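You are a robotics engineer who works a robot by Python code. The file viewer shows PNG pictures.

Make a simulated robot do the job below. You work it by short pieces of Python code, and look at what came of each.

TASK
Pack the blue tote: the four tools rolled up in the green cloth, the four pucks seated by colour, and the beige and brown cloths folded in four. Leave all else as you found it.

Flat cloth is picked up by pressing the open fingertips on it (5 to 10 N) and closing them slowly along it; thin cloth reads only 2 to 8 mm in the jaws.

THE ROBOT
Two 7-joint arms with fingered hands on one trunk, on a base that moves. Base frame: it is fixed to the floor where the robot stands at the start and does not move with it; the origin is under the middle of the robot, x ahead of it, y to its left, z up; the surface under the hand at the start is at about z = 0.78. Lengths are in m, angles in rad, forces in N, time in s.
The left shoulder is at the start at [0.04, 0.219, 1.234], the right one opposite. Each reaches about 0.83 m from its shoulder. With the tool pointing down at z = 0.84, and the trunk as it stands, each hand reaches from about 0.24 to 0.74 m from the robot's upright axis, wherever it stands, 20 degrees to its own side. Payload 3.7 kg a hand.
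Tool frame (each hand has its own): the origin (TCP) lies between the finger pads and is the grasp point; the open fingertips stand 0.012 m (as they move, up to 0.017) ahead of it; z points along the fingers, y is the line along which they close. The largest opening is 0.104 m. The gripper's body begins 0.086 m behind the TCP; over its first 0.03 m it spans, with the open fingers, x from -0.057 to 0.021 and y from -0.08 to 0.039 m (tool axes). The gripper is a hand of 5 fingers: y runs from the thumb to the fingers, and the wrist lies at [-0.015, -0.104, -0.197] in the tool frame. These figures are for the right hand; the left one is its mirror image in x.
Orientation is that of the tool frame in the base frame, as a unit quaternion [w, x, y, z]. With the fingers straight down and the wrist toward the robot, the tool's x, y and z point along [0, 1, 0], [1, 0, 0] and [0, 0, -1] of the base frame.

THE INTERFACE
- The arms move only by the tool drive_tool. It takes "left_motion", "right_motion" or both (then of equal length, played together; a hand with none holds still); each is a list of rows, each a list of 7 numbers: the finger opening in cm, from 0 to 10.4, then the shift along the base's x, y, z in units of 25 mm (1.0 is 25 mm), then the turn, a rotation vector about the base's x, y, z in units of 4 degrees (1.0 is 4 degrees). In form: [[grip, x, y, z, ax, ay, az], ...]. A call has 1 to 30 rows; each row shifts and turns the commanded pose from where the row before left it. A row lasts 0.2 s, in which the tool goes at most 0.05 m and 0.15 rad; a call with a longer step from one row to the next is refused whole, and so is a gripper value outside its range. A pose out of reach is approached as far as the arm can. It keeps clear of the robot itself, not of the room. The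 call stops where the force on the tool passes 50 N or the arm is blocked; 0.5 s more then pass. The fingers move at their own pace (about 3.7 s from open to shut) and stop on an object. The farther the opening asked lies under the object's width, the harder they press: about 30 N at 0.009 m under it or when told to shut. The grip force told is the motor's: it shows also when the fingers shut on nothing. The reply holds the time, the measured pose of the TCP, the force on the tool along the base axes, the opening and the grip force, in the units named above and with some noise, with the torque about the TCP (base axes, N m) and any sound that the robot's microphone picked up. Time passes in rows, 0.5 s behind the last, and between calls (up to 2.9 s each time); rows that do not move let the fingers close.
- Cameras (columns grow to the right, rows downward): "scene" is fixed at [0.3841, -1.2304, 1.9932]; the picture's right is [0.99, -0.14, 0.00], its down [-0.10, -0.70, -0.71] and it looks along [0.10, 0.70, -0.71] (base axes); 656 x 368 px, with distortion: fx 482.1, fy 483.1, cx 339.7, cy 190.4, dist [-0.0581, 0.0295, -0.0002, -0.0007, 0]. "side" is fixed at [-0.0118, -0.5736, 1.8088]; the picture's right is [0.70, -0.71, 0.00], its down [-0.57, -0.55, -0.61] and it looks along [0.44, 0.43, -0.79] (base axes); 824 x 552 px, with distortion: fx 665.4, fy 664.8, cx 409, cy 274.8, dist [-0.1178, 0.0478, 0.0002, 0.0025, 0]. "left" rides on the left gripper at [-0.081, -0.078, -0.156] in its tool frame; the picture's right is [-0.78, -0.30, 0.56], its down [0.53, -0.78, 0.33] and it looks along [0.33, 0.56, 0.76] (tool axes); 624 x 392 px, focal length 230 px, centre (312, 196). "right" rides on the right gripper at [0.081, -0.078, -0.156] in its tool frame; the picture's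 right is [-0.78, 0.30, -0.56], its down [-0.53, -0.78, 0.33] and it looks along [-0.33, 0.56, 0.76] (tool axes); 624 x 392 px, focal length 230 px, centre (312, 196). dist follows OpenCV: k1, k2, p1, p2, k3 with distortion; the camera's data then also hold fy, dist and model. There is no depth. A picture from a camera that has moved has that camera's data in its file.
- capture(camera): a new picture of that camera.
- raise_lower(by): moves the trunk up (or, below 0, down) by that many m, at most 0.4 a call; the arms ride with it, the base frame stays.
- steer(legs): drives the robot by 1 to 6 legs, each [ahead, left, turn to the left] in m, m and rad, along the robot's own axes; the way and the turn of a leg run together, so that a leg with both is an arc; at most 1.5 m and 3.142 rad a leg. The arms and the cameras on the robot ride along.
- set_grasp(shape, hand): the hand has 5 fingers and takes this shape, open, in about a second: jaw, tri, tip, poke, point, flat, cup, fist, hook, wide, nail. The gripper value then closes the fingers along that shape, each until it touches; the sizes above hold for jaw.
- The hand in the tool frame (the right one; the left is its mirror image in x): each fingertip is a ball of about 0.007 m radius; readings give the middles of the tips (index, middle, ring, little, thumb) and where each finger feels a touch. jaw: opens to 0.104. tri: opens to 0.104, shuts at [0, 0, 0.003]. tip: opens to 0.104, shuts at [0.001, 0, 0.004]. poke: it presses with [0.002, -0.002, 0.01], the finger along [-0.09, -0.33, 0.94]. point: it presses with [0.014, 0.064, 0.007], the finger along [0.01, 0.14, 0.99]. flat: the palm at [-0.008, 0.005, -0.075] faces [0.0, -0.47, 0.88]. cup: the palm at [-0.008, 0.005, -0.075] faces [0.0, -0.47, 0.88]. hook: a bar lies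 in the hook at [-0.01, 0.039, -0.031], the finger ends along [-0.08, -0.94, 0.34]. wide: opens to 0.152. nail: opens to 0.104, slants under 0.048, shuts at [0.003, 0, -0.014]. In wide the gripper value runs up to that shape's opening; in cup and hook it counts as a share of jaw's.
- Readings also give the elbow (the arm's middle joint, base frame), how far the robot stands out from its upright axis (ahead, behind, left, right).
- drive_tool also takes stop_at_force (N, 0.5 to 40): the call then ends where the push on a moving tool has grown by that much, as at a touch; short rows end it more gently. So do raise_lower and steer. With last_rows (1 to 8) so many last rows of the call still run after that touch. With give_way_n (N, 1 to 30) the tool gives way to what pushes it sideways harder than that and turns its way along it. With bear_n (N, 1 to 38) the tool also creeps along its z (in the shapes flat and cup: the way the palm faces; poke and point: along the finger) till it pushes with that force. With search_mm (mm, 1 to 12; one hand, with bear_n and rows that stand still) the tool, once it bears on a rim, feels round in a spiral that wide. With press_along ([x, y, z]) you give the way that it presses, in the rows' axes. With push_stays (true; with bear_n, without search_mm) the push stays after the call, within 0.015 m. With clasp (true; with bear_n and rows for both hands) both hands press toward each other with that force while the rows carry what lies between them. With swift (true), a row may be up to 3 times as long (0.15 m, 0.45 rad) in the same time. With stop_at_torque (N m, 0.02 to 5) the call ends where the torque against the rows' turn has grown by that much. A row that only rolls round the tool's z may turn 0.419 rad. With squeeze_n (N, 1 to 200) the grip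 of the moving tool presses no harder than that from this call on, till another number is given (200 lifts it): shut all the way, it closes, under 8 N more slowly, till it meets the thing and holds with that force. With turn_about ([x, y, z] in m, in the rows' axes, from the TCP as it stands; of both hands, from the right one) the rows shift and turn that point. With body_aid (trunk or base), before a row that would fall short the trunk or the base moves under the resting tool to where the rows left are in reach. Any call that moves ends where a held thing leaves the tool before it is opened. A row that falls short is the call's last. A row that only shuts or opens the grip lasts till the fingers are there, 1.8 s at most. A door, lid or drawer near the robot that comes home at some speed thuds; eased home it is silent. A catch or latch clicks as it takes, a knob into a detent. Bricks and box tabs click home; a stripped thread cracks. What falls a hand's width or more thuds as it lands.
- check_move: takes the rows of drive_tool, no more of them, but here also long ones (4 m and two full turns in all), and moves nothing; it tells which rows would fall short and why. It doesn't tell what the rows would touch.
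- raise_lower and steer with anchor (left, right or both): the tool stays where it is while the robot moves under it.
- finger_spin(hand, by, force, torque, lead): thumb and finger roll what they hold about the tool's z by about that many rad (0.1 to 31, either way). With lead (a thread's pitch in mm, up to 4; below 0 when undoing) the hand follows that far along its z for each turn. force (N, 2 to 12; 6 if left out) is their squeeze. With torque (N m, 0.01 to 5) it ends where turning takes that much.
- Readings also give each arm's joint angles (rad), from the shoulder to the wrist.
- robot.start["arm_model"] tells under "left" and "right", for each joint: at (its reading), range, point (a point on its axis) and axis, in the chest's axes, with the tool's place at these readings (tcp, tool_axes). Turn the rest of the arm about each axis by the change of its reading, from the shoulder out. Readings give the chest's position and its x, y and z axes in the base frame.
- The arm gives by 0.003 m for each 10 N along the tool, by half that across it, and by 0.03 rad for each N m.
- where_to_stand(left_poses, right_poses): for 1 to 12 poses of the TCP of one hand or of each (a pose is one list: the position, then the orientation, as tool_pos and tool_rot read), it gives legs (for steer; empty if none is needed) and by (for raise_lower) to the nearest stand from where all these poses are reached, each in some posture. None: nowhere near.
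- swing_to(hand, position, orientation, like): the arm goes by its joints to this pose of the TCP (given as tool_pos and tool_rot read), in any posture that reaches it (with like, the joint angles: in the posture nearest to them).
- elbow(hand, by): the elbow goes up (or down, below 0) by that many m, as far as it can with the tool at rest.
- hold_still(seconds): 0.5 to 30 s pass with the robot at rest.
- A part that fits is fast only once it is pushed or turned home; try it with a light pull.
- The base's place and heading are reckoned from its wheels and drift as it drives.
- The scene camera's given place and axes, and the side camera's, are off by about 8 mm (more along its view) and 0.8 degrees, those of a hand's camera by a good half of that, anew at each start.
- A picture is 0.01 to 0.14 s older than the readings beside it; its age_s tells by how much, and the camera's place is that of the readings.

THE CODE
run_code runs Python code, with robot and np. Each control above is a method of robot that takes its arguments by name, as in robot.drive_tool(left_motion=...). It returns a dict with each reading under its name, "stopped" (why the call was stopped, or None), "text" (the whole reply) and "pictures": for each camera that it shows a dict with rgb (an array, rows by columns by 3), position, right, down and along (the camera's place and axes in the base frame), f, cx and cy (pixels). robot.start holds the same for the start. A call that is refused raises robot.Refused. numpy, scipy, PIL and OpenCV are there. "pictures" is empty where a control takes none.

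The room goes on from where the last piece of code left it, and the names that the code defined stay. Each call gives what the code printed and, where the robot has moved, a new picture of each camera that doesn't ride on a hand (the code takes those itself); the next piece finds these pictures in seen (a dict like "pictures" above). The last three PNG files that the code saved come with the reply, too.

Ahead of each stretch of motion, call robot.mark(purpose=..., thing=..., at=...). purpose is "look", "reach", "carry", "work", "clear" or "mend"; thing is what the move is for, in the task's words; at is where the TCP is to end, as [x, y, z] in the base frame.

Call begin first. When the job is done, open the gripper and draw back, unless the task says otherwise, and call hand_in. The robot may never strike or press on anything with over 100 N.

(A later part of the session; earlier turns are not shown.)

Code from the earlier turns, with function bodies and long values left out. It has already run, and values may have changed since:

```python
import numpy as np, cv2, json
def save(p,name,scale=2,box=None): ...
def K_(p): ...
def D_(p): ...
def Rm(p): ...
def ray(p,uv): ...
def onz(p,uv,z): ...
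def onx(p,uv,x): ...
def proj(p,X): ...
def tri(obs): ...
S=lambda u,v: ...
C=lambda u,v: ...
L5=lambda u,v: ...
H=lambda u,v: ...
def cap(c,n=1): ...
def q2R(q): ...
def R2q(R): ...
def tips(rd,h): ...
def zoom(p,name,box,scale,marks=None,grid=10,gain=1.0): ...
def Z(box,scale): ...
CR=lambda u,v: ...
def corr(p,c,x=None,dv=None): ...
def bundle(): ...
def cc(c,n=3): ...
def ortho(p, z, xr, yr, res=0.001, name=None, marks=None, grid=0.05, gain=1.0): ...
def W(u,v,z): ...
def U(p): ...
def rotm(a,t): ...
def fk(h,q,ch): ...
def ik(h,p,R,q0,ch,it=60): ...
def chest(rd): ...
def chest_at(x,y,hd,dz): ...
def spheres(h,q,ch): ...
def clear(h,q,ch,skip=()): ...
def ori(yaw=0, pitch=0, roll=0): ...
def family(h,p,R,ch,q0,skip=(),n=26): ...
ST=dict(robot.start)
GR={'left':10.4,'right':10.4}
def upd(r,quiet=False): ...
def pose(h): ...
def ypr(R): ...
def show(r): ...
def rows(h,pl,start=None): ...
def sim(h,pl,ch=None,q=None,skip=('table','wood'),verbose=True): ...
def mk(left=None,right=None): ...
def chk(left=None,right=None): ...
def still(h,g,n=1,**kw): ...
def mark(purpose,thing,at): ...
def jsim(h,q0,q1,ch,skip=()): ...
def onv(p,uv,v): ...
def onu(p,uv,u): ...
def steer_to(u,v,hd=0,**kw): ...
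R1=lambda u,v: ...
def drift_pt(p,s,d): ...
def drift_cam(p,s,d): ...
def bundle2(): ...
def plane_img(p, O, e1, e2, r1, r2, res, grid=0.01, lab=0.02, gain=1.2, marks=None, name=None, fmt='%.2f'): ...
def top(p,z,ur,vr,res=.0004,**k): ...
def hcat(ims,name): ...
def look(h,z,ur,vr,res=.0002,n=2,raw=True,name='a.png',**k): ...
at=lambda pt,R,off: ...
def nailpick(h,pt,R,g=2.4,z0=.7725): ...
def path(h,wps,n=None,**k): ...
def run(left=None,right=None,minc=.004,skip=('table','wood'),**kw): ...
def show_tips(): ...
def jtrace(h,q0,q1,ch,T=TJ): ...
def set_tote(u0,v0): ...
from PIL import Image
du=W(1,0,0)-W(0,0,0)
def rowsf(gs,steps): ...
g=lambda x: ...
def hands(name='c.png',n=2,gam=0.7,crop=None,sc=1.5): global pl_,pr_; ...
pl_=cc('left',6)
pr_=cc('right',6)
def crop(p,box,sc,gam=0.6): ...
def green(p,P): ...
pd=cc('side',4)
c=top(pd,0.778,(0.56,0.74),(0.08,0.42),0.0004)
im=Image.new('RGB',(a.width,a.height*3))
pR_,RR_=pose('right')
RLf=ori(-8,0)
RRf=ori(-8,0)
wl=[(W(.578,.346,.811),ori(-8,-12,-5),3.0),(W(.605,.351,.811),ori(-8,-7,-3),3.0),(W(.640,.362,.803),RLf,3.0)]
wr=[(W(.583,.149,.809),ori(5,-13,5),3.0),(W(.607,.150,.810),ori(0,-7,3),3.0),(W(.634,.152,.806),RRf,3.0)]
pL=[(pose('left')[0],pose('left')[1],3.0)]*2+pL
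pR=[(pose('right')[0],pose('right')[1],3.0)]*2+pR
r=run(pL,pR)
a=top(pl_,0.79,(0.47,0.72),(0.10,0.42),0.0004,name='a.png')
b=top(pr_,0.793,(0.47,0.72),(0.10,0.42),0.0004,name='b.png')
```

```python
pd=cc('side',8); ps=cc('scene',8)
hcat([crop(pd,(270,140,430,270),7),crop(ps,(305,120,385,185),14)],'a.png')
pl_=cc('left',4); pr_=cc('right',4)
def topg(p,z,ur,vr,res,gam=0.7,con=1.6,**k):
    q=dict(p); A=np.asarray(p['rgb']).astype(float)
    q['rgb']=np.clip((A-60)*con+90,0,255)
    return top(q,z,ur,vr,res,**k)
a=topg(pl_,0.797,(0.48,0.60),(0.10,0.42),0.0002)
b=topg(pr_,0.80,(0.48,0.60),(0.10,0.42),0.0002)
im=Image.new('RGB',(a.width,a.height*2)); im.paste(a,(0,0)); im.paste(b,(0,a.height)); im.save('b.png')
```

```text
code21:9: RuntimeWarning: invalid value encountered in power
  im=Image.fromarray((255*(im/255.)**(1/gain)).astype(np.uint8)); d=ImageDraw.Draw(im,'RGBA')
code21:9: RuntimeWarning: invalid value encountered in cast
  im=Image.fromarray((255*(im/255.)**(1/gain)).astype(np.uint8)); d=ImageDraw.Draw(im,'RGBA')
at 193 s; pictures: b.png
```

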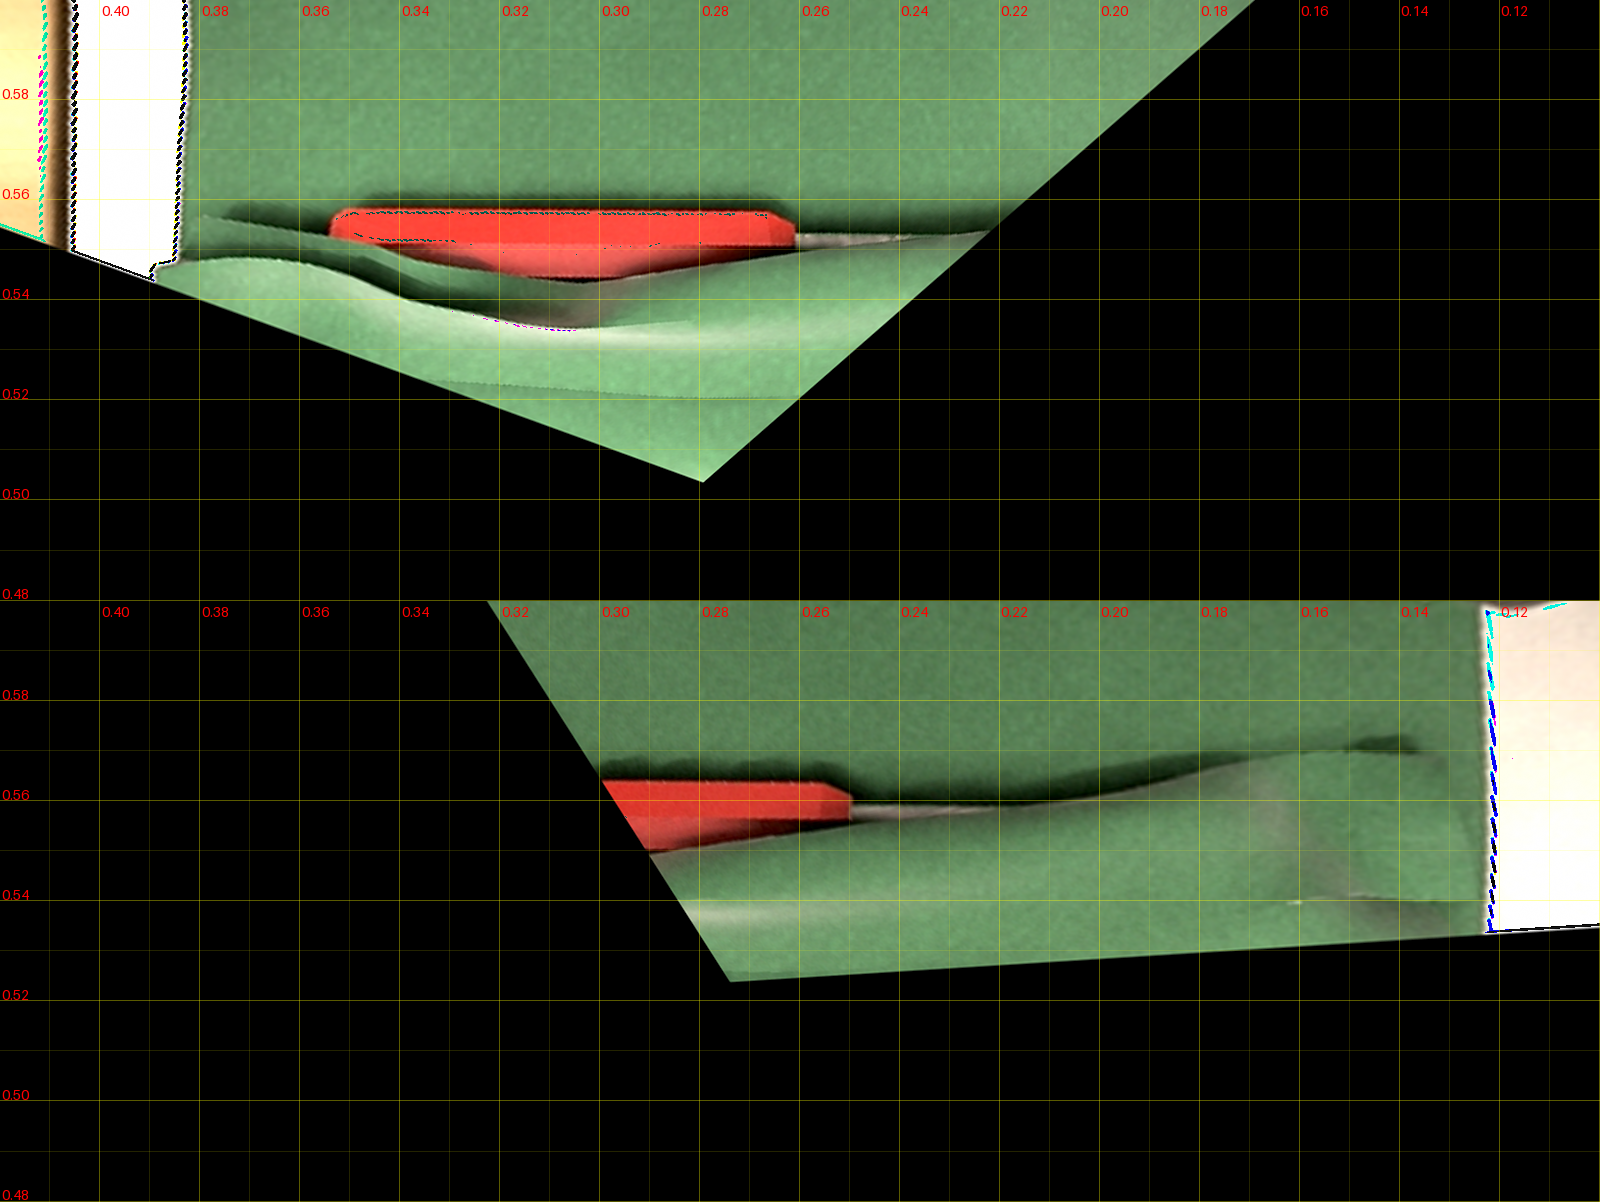

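```python
mark('work','green cloth (stroke the hem over the tools)',W(.61,.285,.80))
Rs=ori(-22,5); TH=np.array([0,-0.026,0.011])
s0=at((.524,.298,.812),Rs,TH); s1=at((.524,.298,.796),Rs,TH)
pL=path('left',[(W(.60,.335,.826),ori(-14,2),3.0),(s0+np.array([0.008,0.003,0.006]),Rs,3.0),(s0,Rs,3.0)],n=8)
chk(pL+path('left',[(s1,Rs,3.0),(at((.585,.30,.797),Rs,TH),Rs,3.0)],n=8,start=pL[-1][:2]))
r=run(pL)
r=run(path('left',[(s1,Rs,3.0)],n=6,ease=False),stop_at_force=2)
p,R=pose('left'); print(U(p+R@TH), r.get('left_touch'))
robot.capture(camera='left')
hands(n=2)
```

```text
sim left 16 rows worst (0.069, 'shelf', 'wrist', 3) ikerr 0.0001 elbow [0.31 0.56 1.06] q [ 0.9   0.77 -1.35  1.75  0.57 -0.8   0.75]
 check: ['every row is in reach']
t 195.2 stopped: None | base [0.1195, 0.1143, 0.008] chest z 1.2045
  left uvz [0.5468 0.2886 0.8254] ypr [-21.9   4.8  -0. ] F [1.2, 0.0, 0.2] w 0.0298 gf 0.1 elb [0.28 0.59 1.06] q [ 0.82  0.89 -1.34  2.02  0.46 -0.91  0.87] (0.074, 'shelf', 'wrist')
  right uvz [0.6344 0.1514 0.806 ] ypr [-8.3 -0.2 -0. ] F [-0.5, 0.0, 0.1] w 0.0304 gf 0.0 elb [ 0.37 -0.1   0.96] q [ 0.68  0.11 -0.99  1.47  0.02 -1.51  1.16] (0.076, 'toteL', 'knuckle')
   {"left joints allow a turn about the tool's z of": [3.491, -1.396], 'stops so far': '1, the hardest at 52 N'}
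t 196.7 stopped: None | base [0.1195, 0.1143, 0.008] chest z 1.2045
  left uvz [0.5474 0.2884 0.8101] ypr [-21.9   5.2   0.1] F [-0.3, -0.1, 0.0] w 0.0298 gf 0.1 elb [0.27 0.58 1.05] q [ 0.79  0.87 -1.34  1.98  0.41 -0.87  0.88] (0.09, 'shelf', 'wrist')
  right uvz [0.6343 0.1513 0.806 ] ypr [-8.3 -0.2 -0. ] F [-0.5, 0.5, 0.2] w 0.0304 gf 0.1 elb [ 0.37 -0.1   0.96] q [ 0.68  0.11 -0.99  1.47  0.02 -1.51  1.16] (0.076, 'toteL', 'knuckle')
   {"left joints allow a turn about the tool's z of": [0.524, -1.396], 'stops so far': '1, the hardest at 52 N'}
[0.5243 0.2977 0.7968] None
at 197 s; pictures: scene, side, c.png
```

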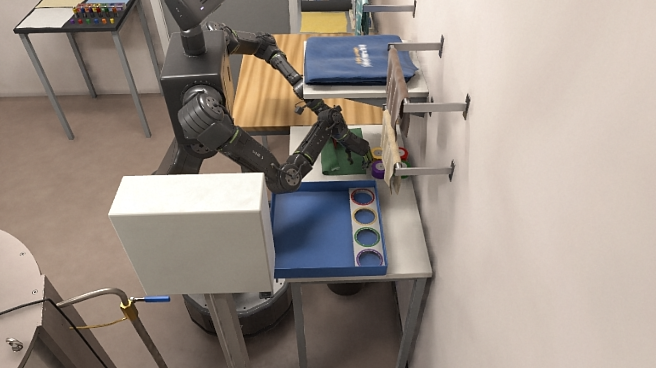

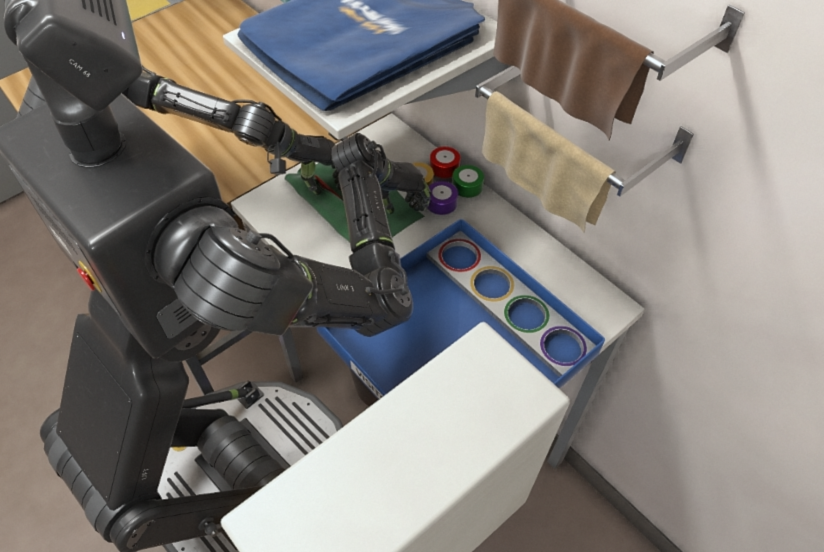

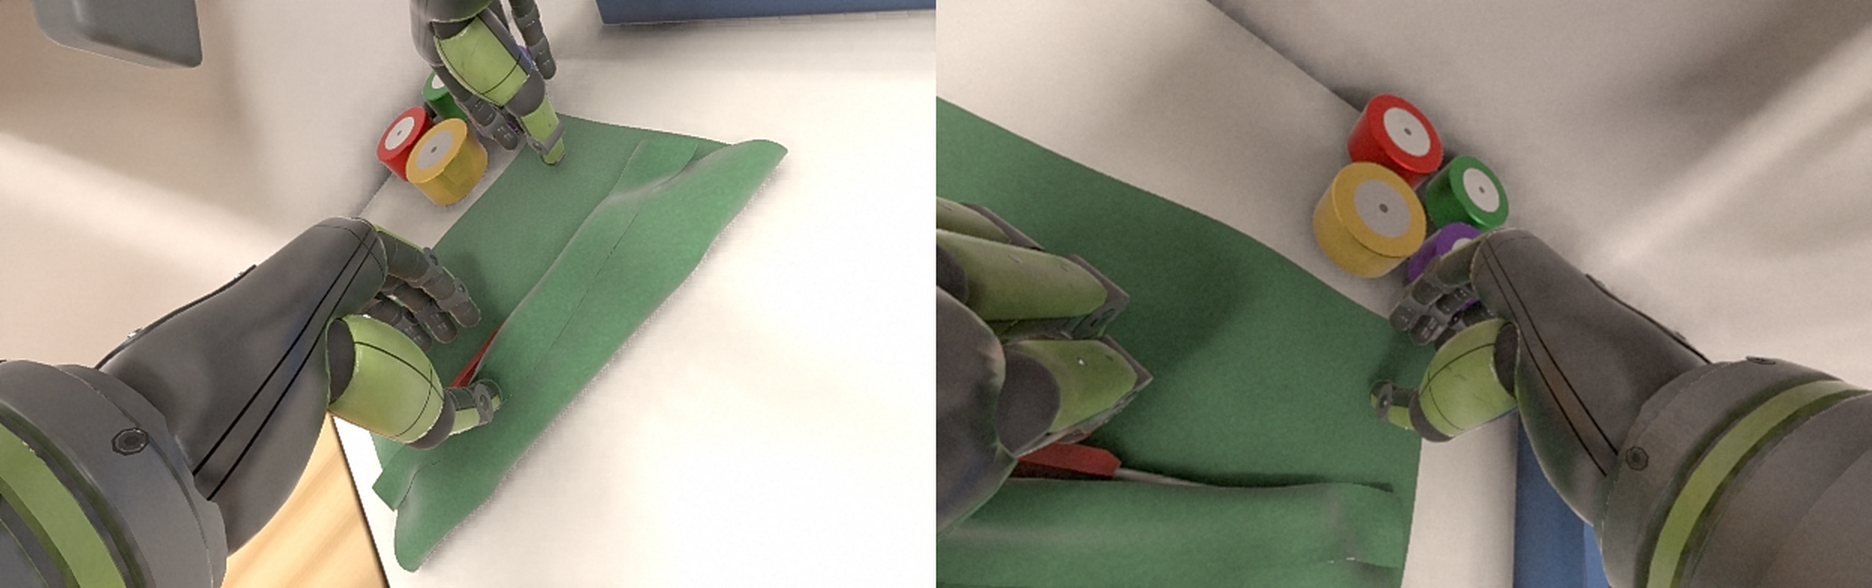

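```python
pL=path('left',[(at((.527,.298,.7945),Rs,TH),Rs,3.0),(at((.556,.299,.7945),Rs,TH),Rs,3.0)],n=7)
r=run(pL,stop_at_force=8)
p,R=pose('left'); print(U(p+R@TH), r.get('left_touch'))
robot.capture(camera='left')
hands(n=2)
```

```text
t 198.7 stopped: None | base [0.1195, 0.1143, 0.008] chest z 1.2038
  left uvz [0.5794 0.29   0.8069] ypr [-22.4   5.1  -0. ] F [-0.1, 0.3, 0.1] w 0.0294 gf 0.1 elb [0.29 0.57 1.06] q [ 0.86  0.83 -1.37  1.86  0.5  -0.81  0.82] (0.091, 'shelf', 'fore')
  right uvz [0.6343 0.1514 0.8061] ypr [-8.3 -0.2 -0. ] F [-0.3, 0.3, 0.1] w 0.0304 gf 0.1 elb [ 0.38 -0.1   0.96] q [ 0.68  0.11 -0.99  1.47  0.02 -1.51  1.16] (0.076, 'toteL', 'knuckle')
   {"left joints allow a turn about the tool's z of": [0.524, -1.222], 'stops so far': '1, the hardest at 52 N'}
[0.5563 0.2994 0.7936] None
at 199 s; pictures: scene, side, c.png
```

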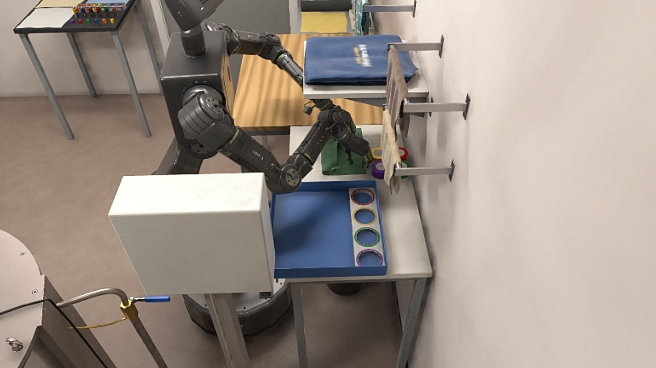

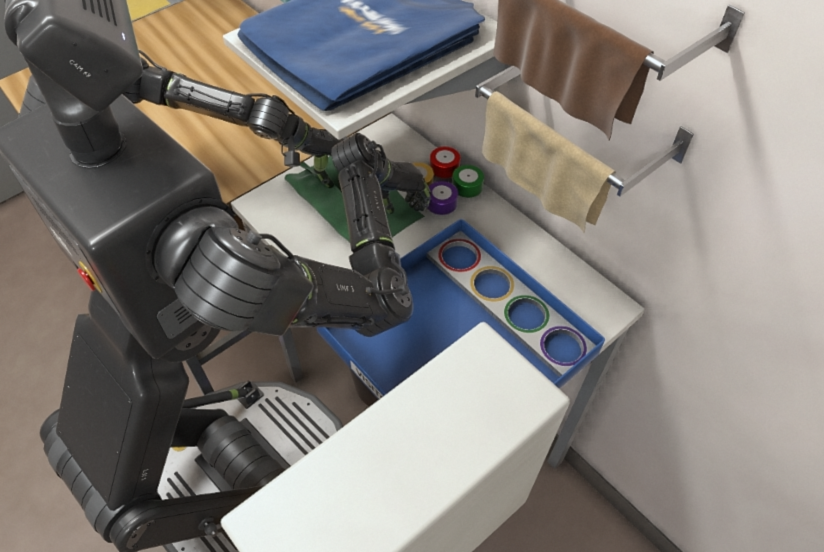

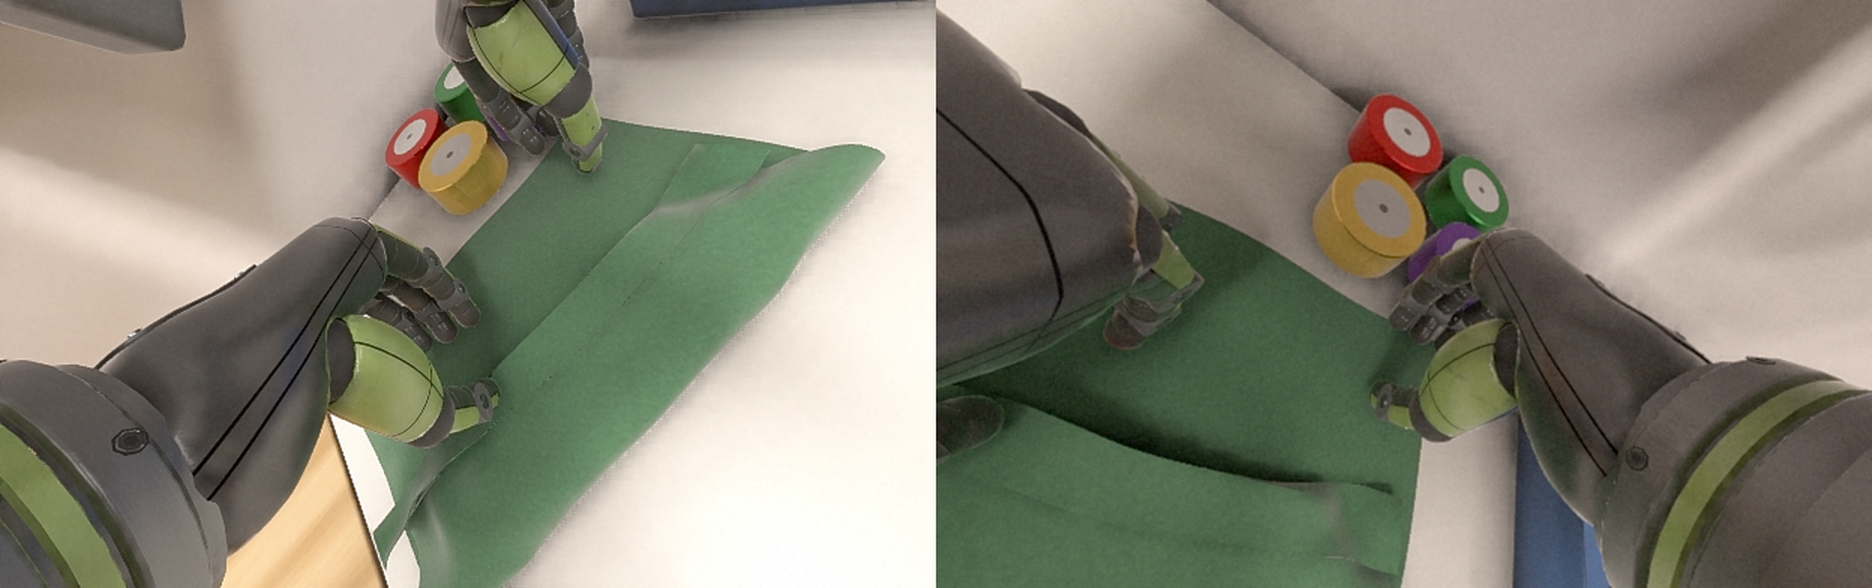

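```python
pL=path('left',[(at((.568,.299,.7925),Rs,TH),Rs,3.0),(at((.580,.30,.785),Rs,TH),Rs,3.0),(at((.590,.30,.783),Rs,TH),Rs,3.0)],n=7)
r=run(pL,stop_at_force=6)
p,R=pose('left'); print(U(p+R@TH), r.get('left_touch'))
mark('reach','green cloth (far edge)',W(.640,.362,.80))
pL=path('left',[(W(.62,.305,.815),ori(-18,3),3.0),(W(.640,.362,.803),RLf,3.0)],n=7)
r=run(pL)
robot.capture(camera='left')
hands(n=2)
a=top(pl_,0.79,(0.47,0.72),(0.10,0.42),0.0004,name='a.png')
b=top(pr_,0.793,(0.47,0.72),(0.10,0.42),0.0004,name='b.png')
```

```text
t 201.1 stopped: None | base [0.1195, 0.1143, 0.008] chest z 1.2038
  left uvz [0.6131 0.2909 0.7961] ypr [-21.9   5.   -0. ] F [0.2, -0.4, -0.1] w 0.0294 gf 0.1 elb [0.31 0.56 1.05] q [ 0.89  0.76 -1.37  1.71  0.56 -0.76  0.75] (0.094, 'shelf', 'fore')
  right uvz [0.6343 0.1514 0.806 ] ypr [-8.3 -0.2 -0. ] F [-0.3, 0.4, -0.1] w 0.0304 gf 0.1 elb [ 0.37 -0.1   0.96] q [ 0.68  0.11 -0.99  1.47  0.02 -1.51  1.16] (0.077, 'toteL', 'knuckle')
   {"left joints allow a turn about the tool's z of": [0.349, -1.222], 'stops so far': '1, the hardest at 52 N'}
[0.59   0.3002 0.7829] None
t 203.0 stopped: None | base [0.1195, 0.1143, 0.008] chest z 1.2048
  left uvz [0.6394 0.3614 0.8031] ypr [-8. -0.  0.] F [0.1, -0.5, -0.3] w 0.0294 gf 0.0 elb [0.31 0.57 1.07] q [ 0.95  0.79 -1.34  1.6   0.67 -0.86  0.81] (0.073, 'brk2', 'wrist')
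  right uvz [0.6342 0.1513 0.806 ] ypr [-8.3 -0.2 -0. ] F [-0.1, -0.1, 0.1] w 0.0304 gf 0.2 elb [ 0.37 -0.1   0.96] q [ 0.68  0.11 -0.99  1.47  0.02 -1.51  1.17] (0.076, 'toteL', 'knuckle')
   {"left joints allow a turn about the tool's z of": [1.92, -2.443], 'stops so far': '1, the hardest at 52 N'}
at 203 s; pictures: scene, side, c.png, a.png, b.png
```

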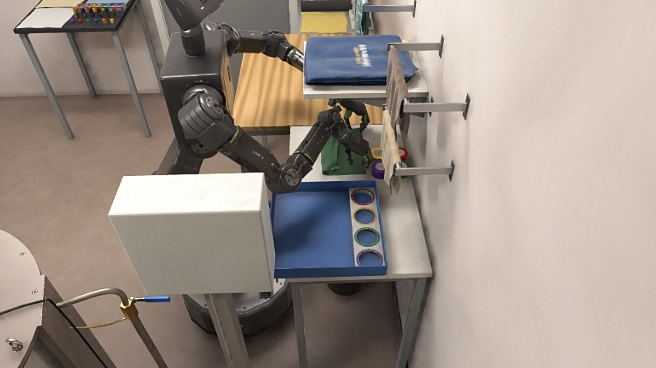

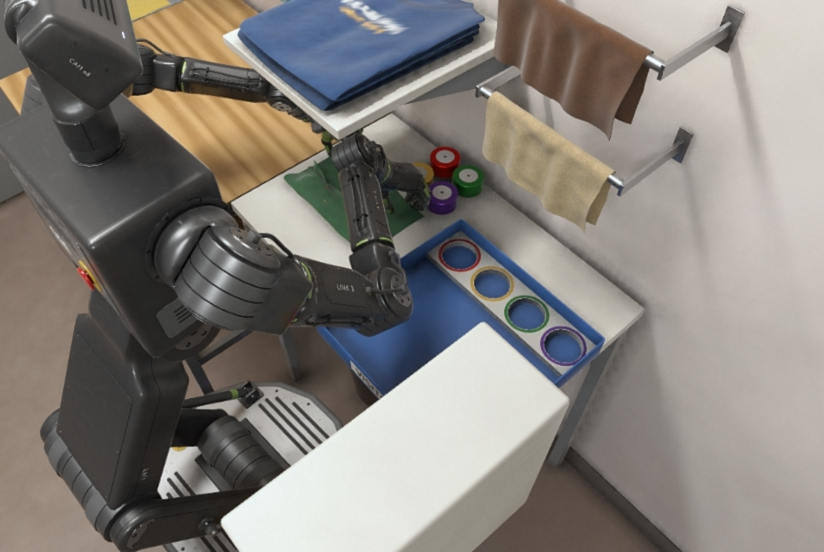

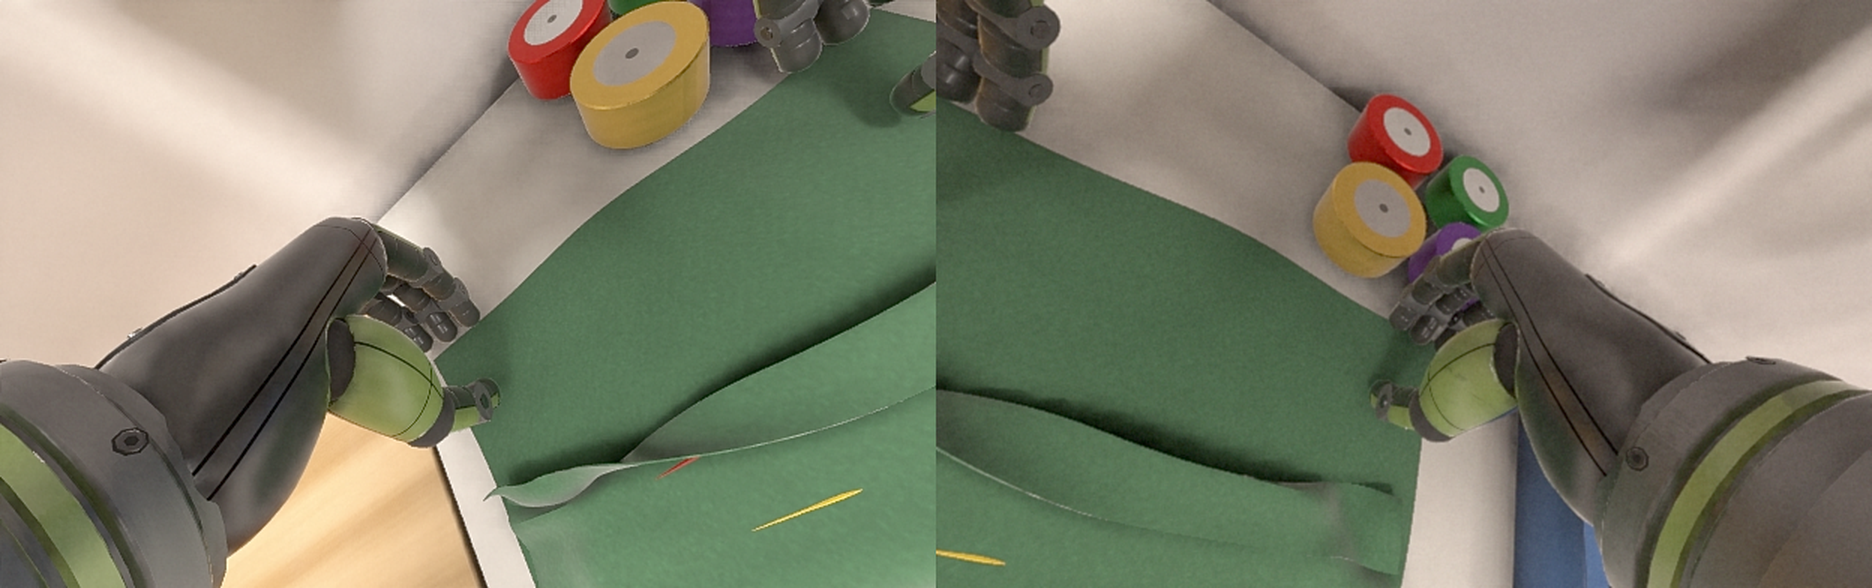

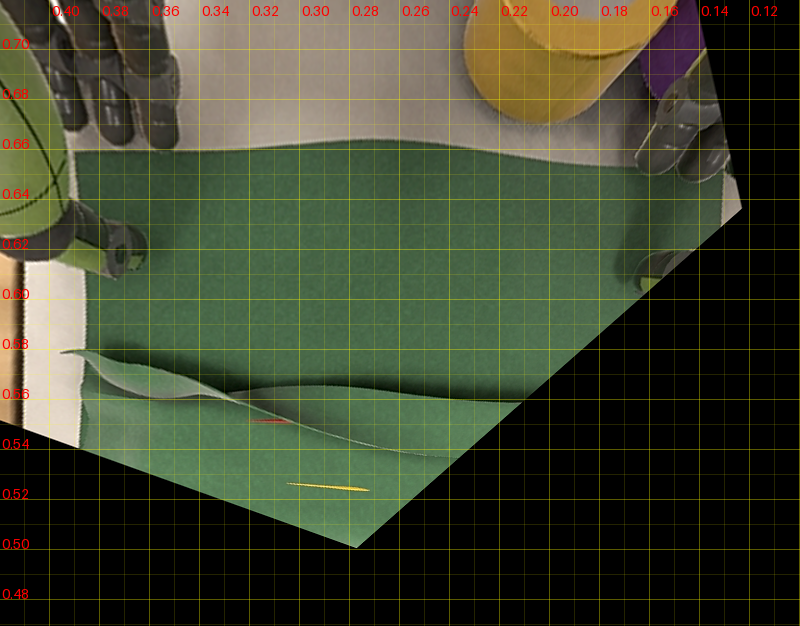

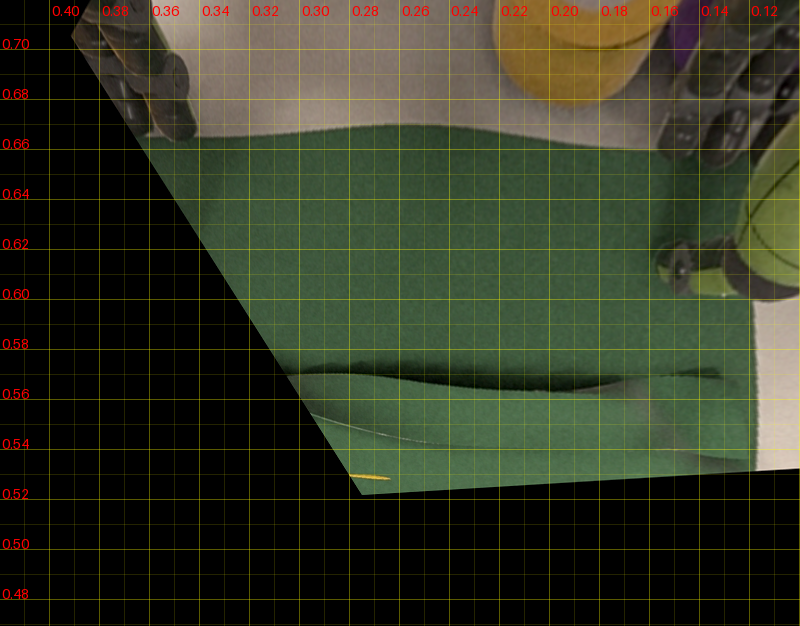

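```python
def say(tag=''):
    for h in ('left','right'):
        print(tag,h,'w',ST[h+'_grip_width'],'gf',ST[h+'_finger_force'],np.round(np.array(ST[h+'_fingertips'])[[0,1,4]],4).tolist())
def both(hs,rw,**kw):
    a={h+'_motion':(rw[h] if isinstance(rw,dict) else rw) for h in hs}
    r=robot.drive_tool(**a,**kw); upd(r)
    for h in hs: GR[h]=a[h+'_motion'][-1][0]
    return r
Z3=np.zeros(3)
mark('work','green cloth (pinch the far edge)',W(.625,.152,.792))
r=run(path('left',[(W(.640,.361,.7905),RLf,3.0)],n=3),path('right',[(W(.635,.152,.794),RRf,3.0)],n=3),squeeze_n=7)
r=both(['left','right'],rowsf([3.0]*3+[0]*10,[Z3]*3+[-du*0.0015]*7+[Z3]*3),bear_n=8,squeeze_n=7); say('gather')
r=both(['left','right'],rowsf([0]*3,[Z3]*3),bear_n=5,squeeze_n=18); say('firm')
r=both(['left','right'],rowsf([0]*4,[np.array([-0.0005,0,0.003])]*4)); say('lift')
robot.capture(camera='left')
hands(n=2)
```

```text
t 204.0 stopped: None | base [0.1195, 0.1143, 0.008] chest z 1.2048
  left uvz [0.64   0.3613 0.7906] ypr [-8. -0.  0.] F [0.0, -0.3, 0.0] w 0.0294 gf 0.0 elb [0.31 0.56 1.06] q [ 0.93  0.78 -1.35  1.57  0.65 -0.83  0.81] (0.083, 'brk2', 'wrist')
  right uvz [0.6359 0.1521 0.7942] ypr [-7.8  0.4 -0. ] F [-0.5, 0.1, 0.4] w 0.0304 gf 0.1 elb [ 0.37 -0.1   0.96] q [ 0.67  0.1  -1.    1.44  0.01 -1.47  1.17] (0.072, 'toteL', 'knuckle')
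   {"left joints allow a turn about the tool's z of": [1.745, -2.443], "right joints allow a turn about the tool's z of": [0.873, -2.269], 'stops so far': '1, the hardest at 52 N'}
t 206.7 stopped: None | base [0.1195, 0.1143, 0.008] chest z 1.2049
  left uvz [0.6323 0.3611 0.7899] ypr [-8.   0.5  0.1] F [1.5, 0.0, 9.2] w 0.0 gf 6.9 elb [0.31 0.57 1.06] q [ 0.91  0.79 -1.34  1.6   0.62 -0.83  0.83] (0.089, 'brk2', 'wrist')
  right uvz [0.6252 0.1536 0.7939] ypr [-7.7  0.6  0.2] F [-0.7, 0.8, 8.2] w 0.0 gf 6.4 elb [ 0.37 -0.1   0.96] q [ 0.64  0.11 -1.01  1.47 -0.01 -1.48  1.18] (0.072, 'toteL', 'knuckle')
   {'left_mean force': [1.46, -0.42, 7.74], 'right_mean force': [-0.55, 1.02, 7.91], "left joints allow a turn about the tool's z of": [0.524, -2.443], "right joints allow a turn about the tool's z of": [0.873, -2.443], 'stops so far': '1, the hardest at 52 N'}
gather left w 0.0 gf 6.9 [[-0.0068, 0.0025, 0.0038], [0.0112, 0.0027, 0.0057], [-0.0002, -0.0078, 0.0041]]
gather right w 0.0 gf 6.4 [[0.0059, 0.0033, 0.0036], [-0.0117, -0.0005, 0.0037], [0.0013, -0.0091, 0.0032]]
t 207.7 stopped: None | base [0.1195, 0.1143, 0.008] chest z 1.2049
  left uvz [0.6308 0.3611 0.7887] ypr [-8.   0.3  0. ] F [-0.4, -0.6, 5.2] w 0.0 gf 17.9 elb [0.31 0.57 1.06] q [ 0.91  0.79 -1.34  1.6   0.62 -0.83  0.83] (0.09, 'brk2', 'wrist')
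  right uvz [0.6249 0.1532 0.7937] ypr [-7.8  0.6 -0. ] F [-0.7, 0.6, 5.3] w 0.0 gf 17.4 elb [ 0.37 -0.1   0.96] q [ 0.64  0.11 -1.01  1.47 -0.01 -1.49  1.18] (0.071, 'toteL', 'knuckle')
   {'left_mean force': [0.36, -0.64, 5.48], 'right_mean force': [-0.63, 0.47, 6.05], 'right_touch': [None, [-0.0089, -0.0015, 0.0112], None, None, None], "left joints allow a turn about the tool's z of": [0.524, -2.443], "right joints allow a turn about the tool's z of": [0.873, -2.443], 'stops so far': '1, the hardest at 52 N'}
firm left w 0.0 gf 17.9 [[-0.0054, 0.0024, 0.0044], [0.0093, 0.0014, 0.0043], [0.0015, -0.0037, 0.0038]]
firm right w 0.0 gf 17.4 [[0.012, 0.0013, 0.0041], [-0.0121, -0.0015, 0.0047], [0.001, -0.0063, 0.0019]]
t 209.0 stopped: None | base [0.1195, 0.1143, 0.008] chest z 1.2048
  left uvz [0.628  0.3608 0.7977] ypr [-8.1  0.1 -0.1] F [0.4, -0.2, -0.3] w 0.0 gf 18.5 elb [0.3  0.57 1.07] q [ 0.92  0.81 -1.33  1.64  0.63 -0.86  0.83] (0.084, 'brk2', 'wrist')
  right uvz [0.6229 0.1518 0.8029] ypr [-7.8  0.4 -0. ] F [-0.3, 0.3, 0.0] w 0.0 gf 17.9 elb [ 0.37 -0.1   0.96] q [ 0.65  0.12 -1.    1.51 -0.   -1.52  1.17] (0.075, 'toteN', 'upper')
   {"left joints allow a turn about the tool's z of": [1.92, -2.618], "right joints allow a turn about the tool's z of": [0.873, -2.443], 'stops so far': '1, the hardest at 52 N'}
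lift left w 0.0 gf 18.5 [[-0.0054, 0.0024, 0.0044], [0.012, 0.0002, 0.0036], [0.0014, -0.0029, 0.0034]]
lift right w 0.0 gf 17.9 [[0.012, 0.0013, 0.0041], [-0.0121, -0.0015, 0.0047], [0.0012, -0.0052, 0.0014]]
at 210 s; pictures: scene, side, c.png
```

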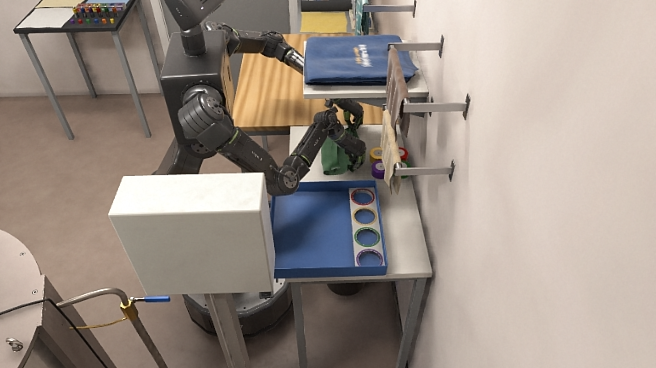

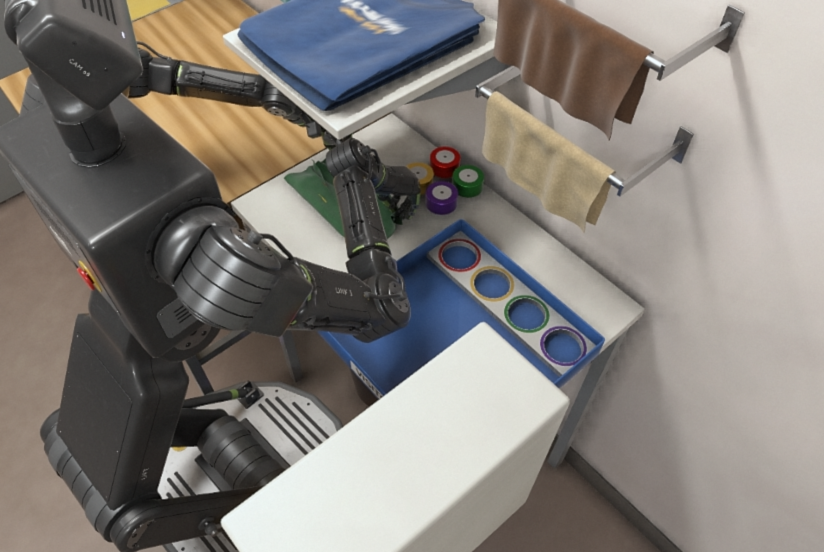

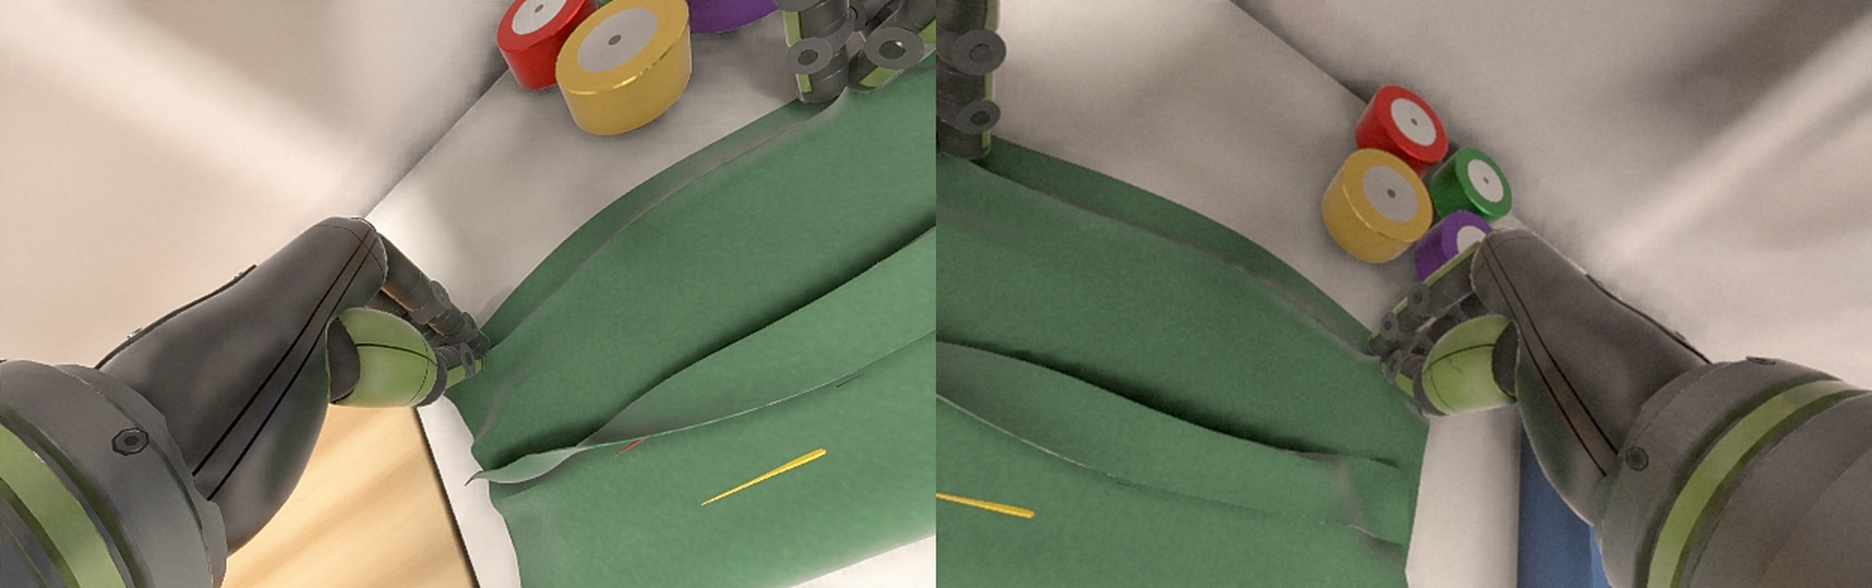

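```python
mark('work','green cloth (roll the far edge over the bundle)',W(.505,.152,.812))
wl=[(W(.618,.362,.818),ori(-8,3),0),(W(.598,.363,.838),ori(-8,7),0),(W(.568,.364,.848),ori(-8,12),0)]
wr=[(W(.615,.151,.821),ori(-5,3),0),(W(.596,.150,.841),ori(-1,7),0),(W(.568,.149,.851),ori(3,12),0)]
pL=path('left',wl,n=9); pR=path('right',wr,n=9)
chk(pL,pR)
r=run(pL,pR); say()
robot.capture(camera='left')
hands(n=2)
```

```text
sim left 9 rows worst (0.065, 'shelf', 'wrist', 5) ikerr 0.0001 elbow [0.24 0.62 1.08] q [ 0.76  1.03 -1.25  2.05  0.27 -0.87  1.12]
 sim right 9 rows worst (0.061, 'toteN', 'upper', 8) ikerr 0.0000 elbow [ 0.35 -0.15  0.95] q [ 0.57  0.27 -1.12  1.91 -0.15 -1.56  1.15]
 check: ['every row is in reach']
t 212.8 stopped: None | base [0.1195, 0.1143, 0.008] chest z 1.2043
  left uvz [0.5682 0.3651 0.8481] ypr [-7.7 11.7  0.3] F [0.0, -0.5, -0.4] w 0.0 gf 3.5 elb [0.24 0.61 1.08] q [ 0.74  1.04 -1.24  2.05  0.28 -0.88  1.11] (0.065, 'shelf', 'wrist')
  right uvz [0.5683 0.1499 0.8508] ypr [ 2.9 11.9  0.2] F [-0.1, 0.3, -0.3] w 0.0 gf 17.9 elb [ 0.35 -0.15  0.95] q [ 0.57  0.26 -1.12  1.91 -0.15 -1.57  1.16] (0.061, 'toteN', 'upper')
   {"left joints allow a turn about the tool's z of": [0.524, -1.396], "right joints allow a turn about the tool's z of": [0.873, -4.363], 'stops so far': '1, the hardest at 52 N'}
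 left w 0.0 gf 3.5 [[-0.007, 0.0047, 0.004], [0.0111, 0.0035, 0.0026], [0.0009, -0.0038, 0.0016]]
 right w 0.0 gf 17.9 [[0.012, 0.0013, 0.0041], [-0.0121, -0.0015, 0.0047], [0.0012, -0.0052, 0.0014]]
at 213 s; pictures: scene, side, c.png
```

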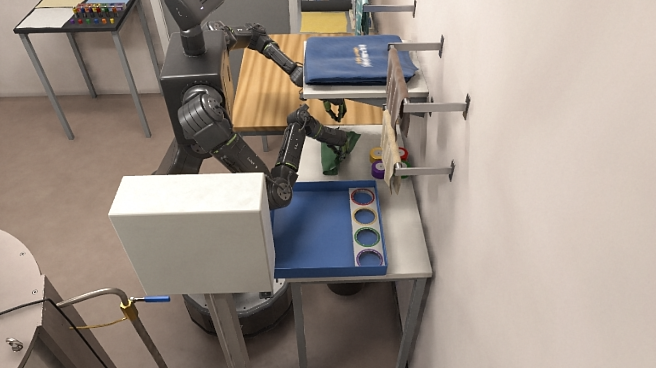

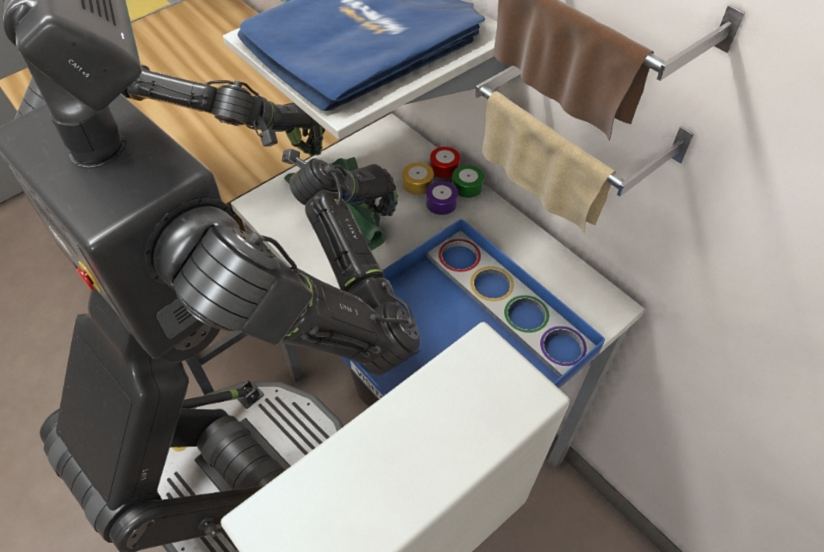

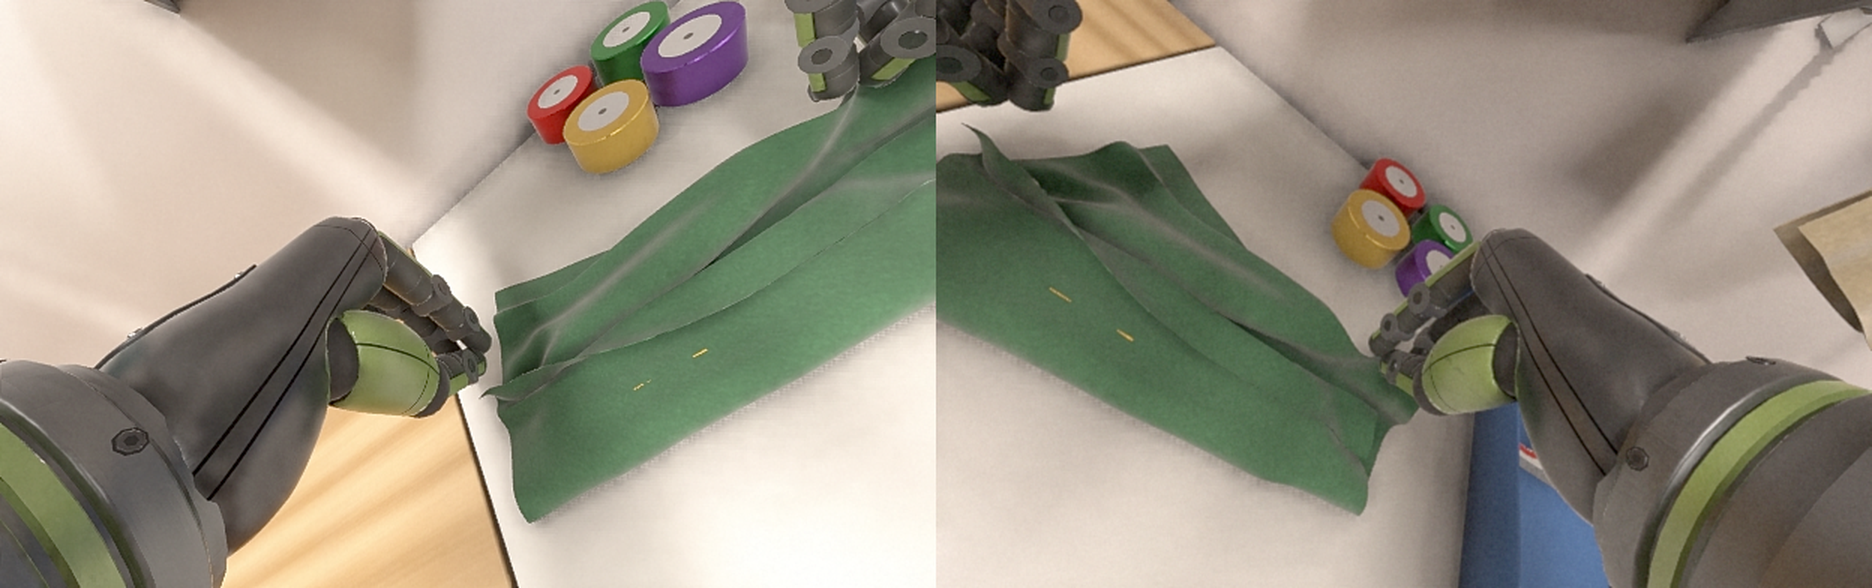

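```python
hands(n=3)
a=top(pl_,0.781,(0.48,0.70),(0.20,0.43),0.0003,name='a.png')
b=top(pr_,0.784,(0.48,0.70),(0.10,0.43),0.0003,name='b.png')
```

```text
at 213 s; pictures: c.png, a.png, b.png
```

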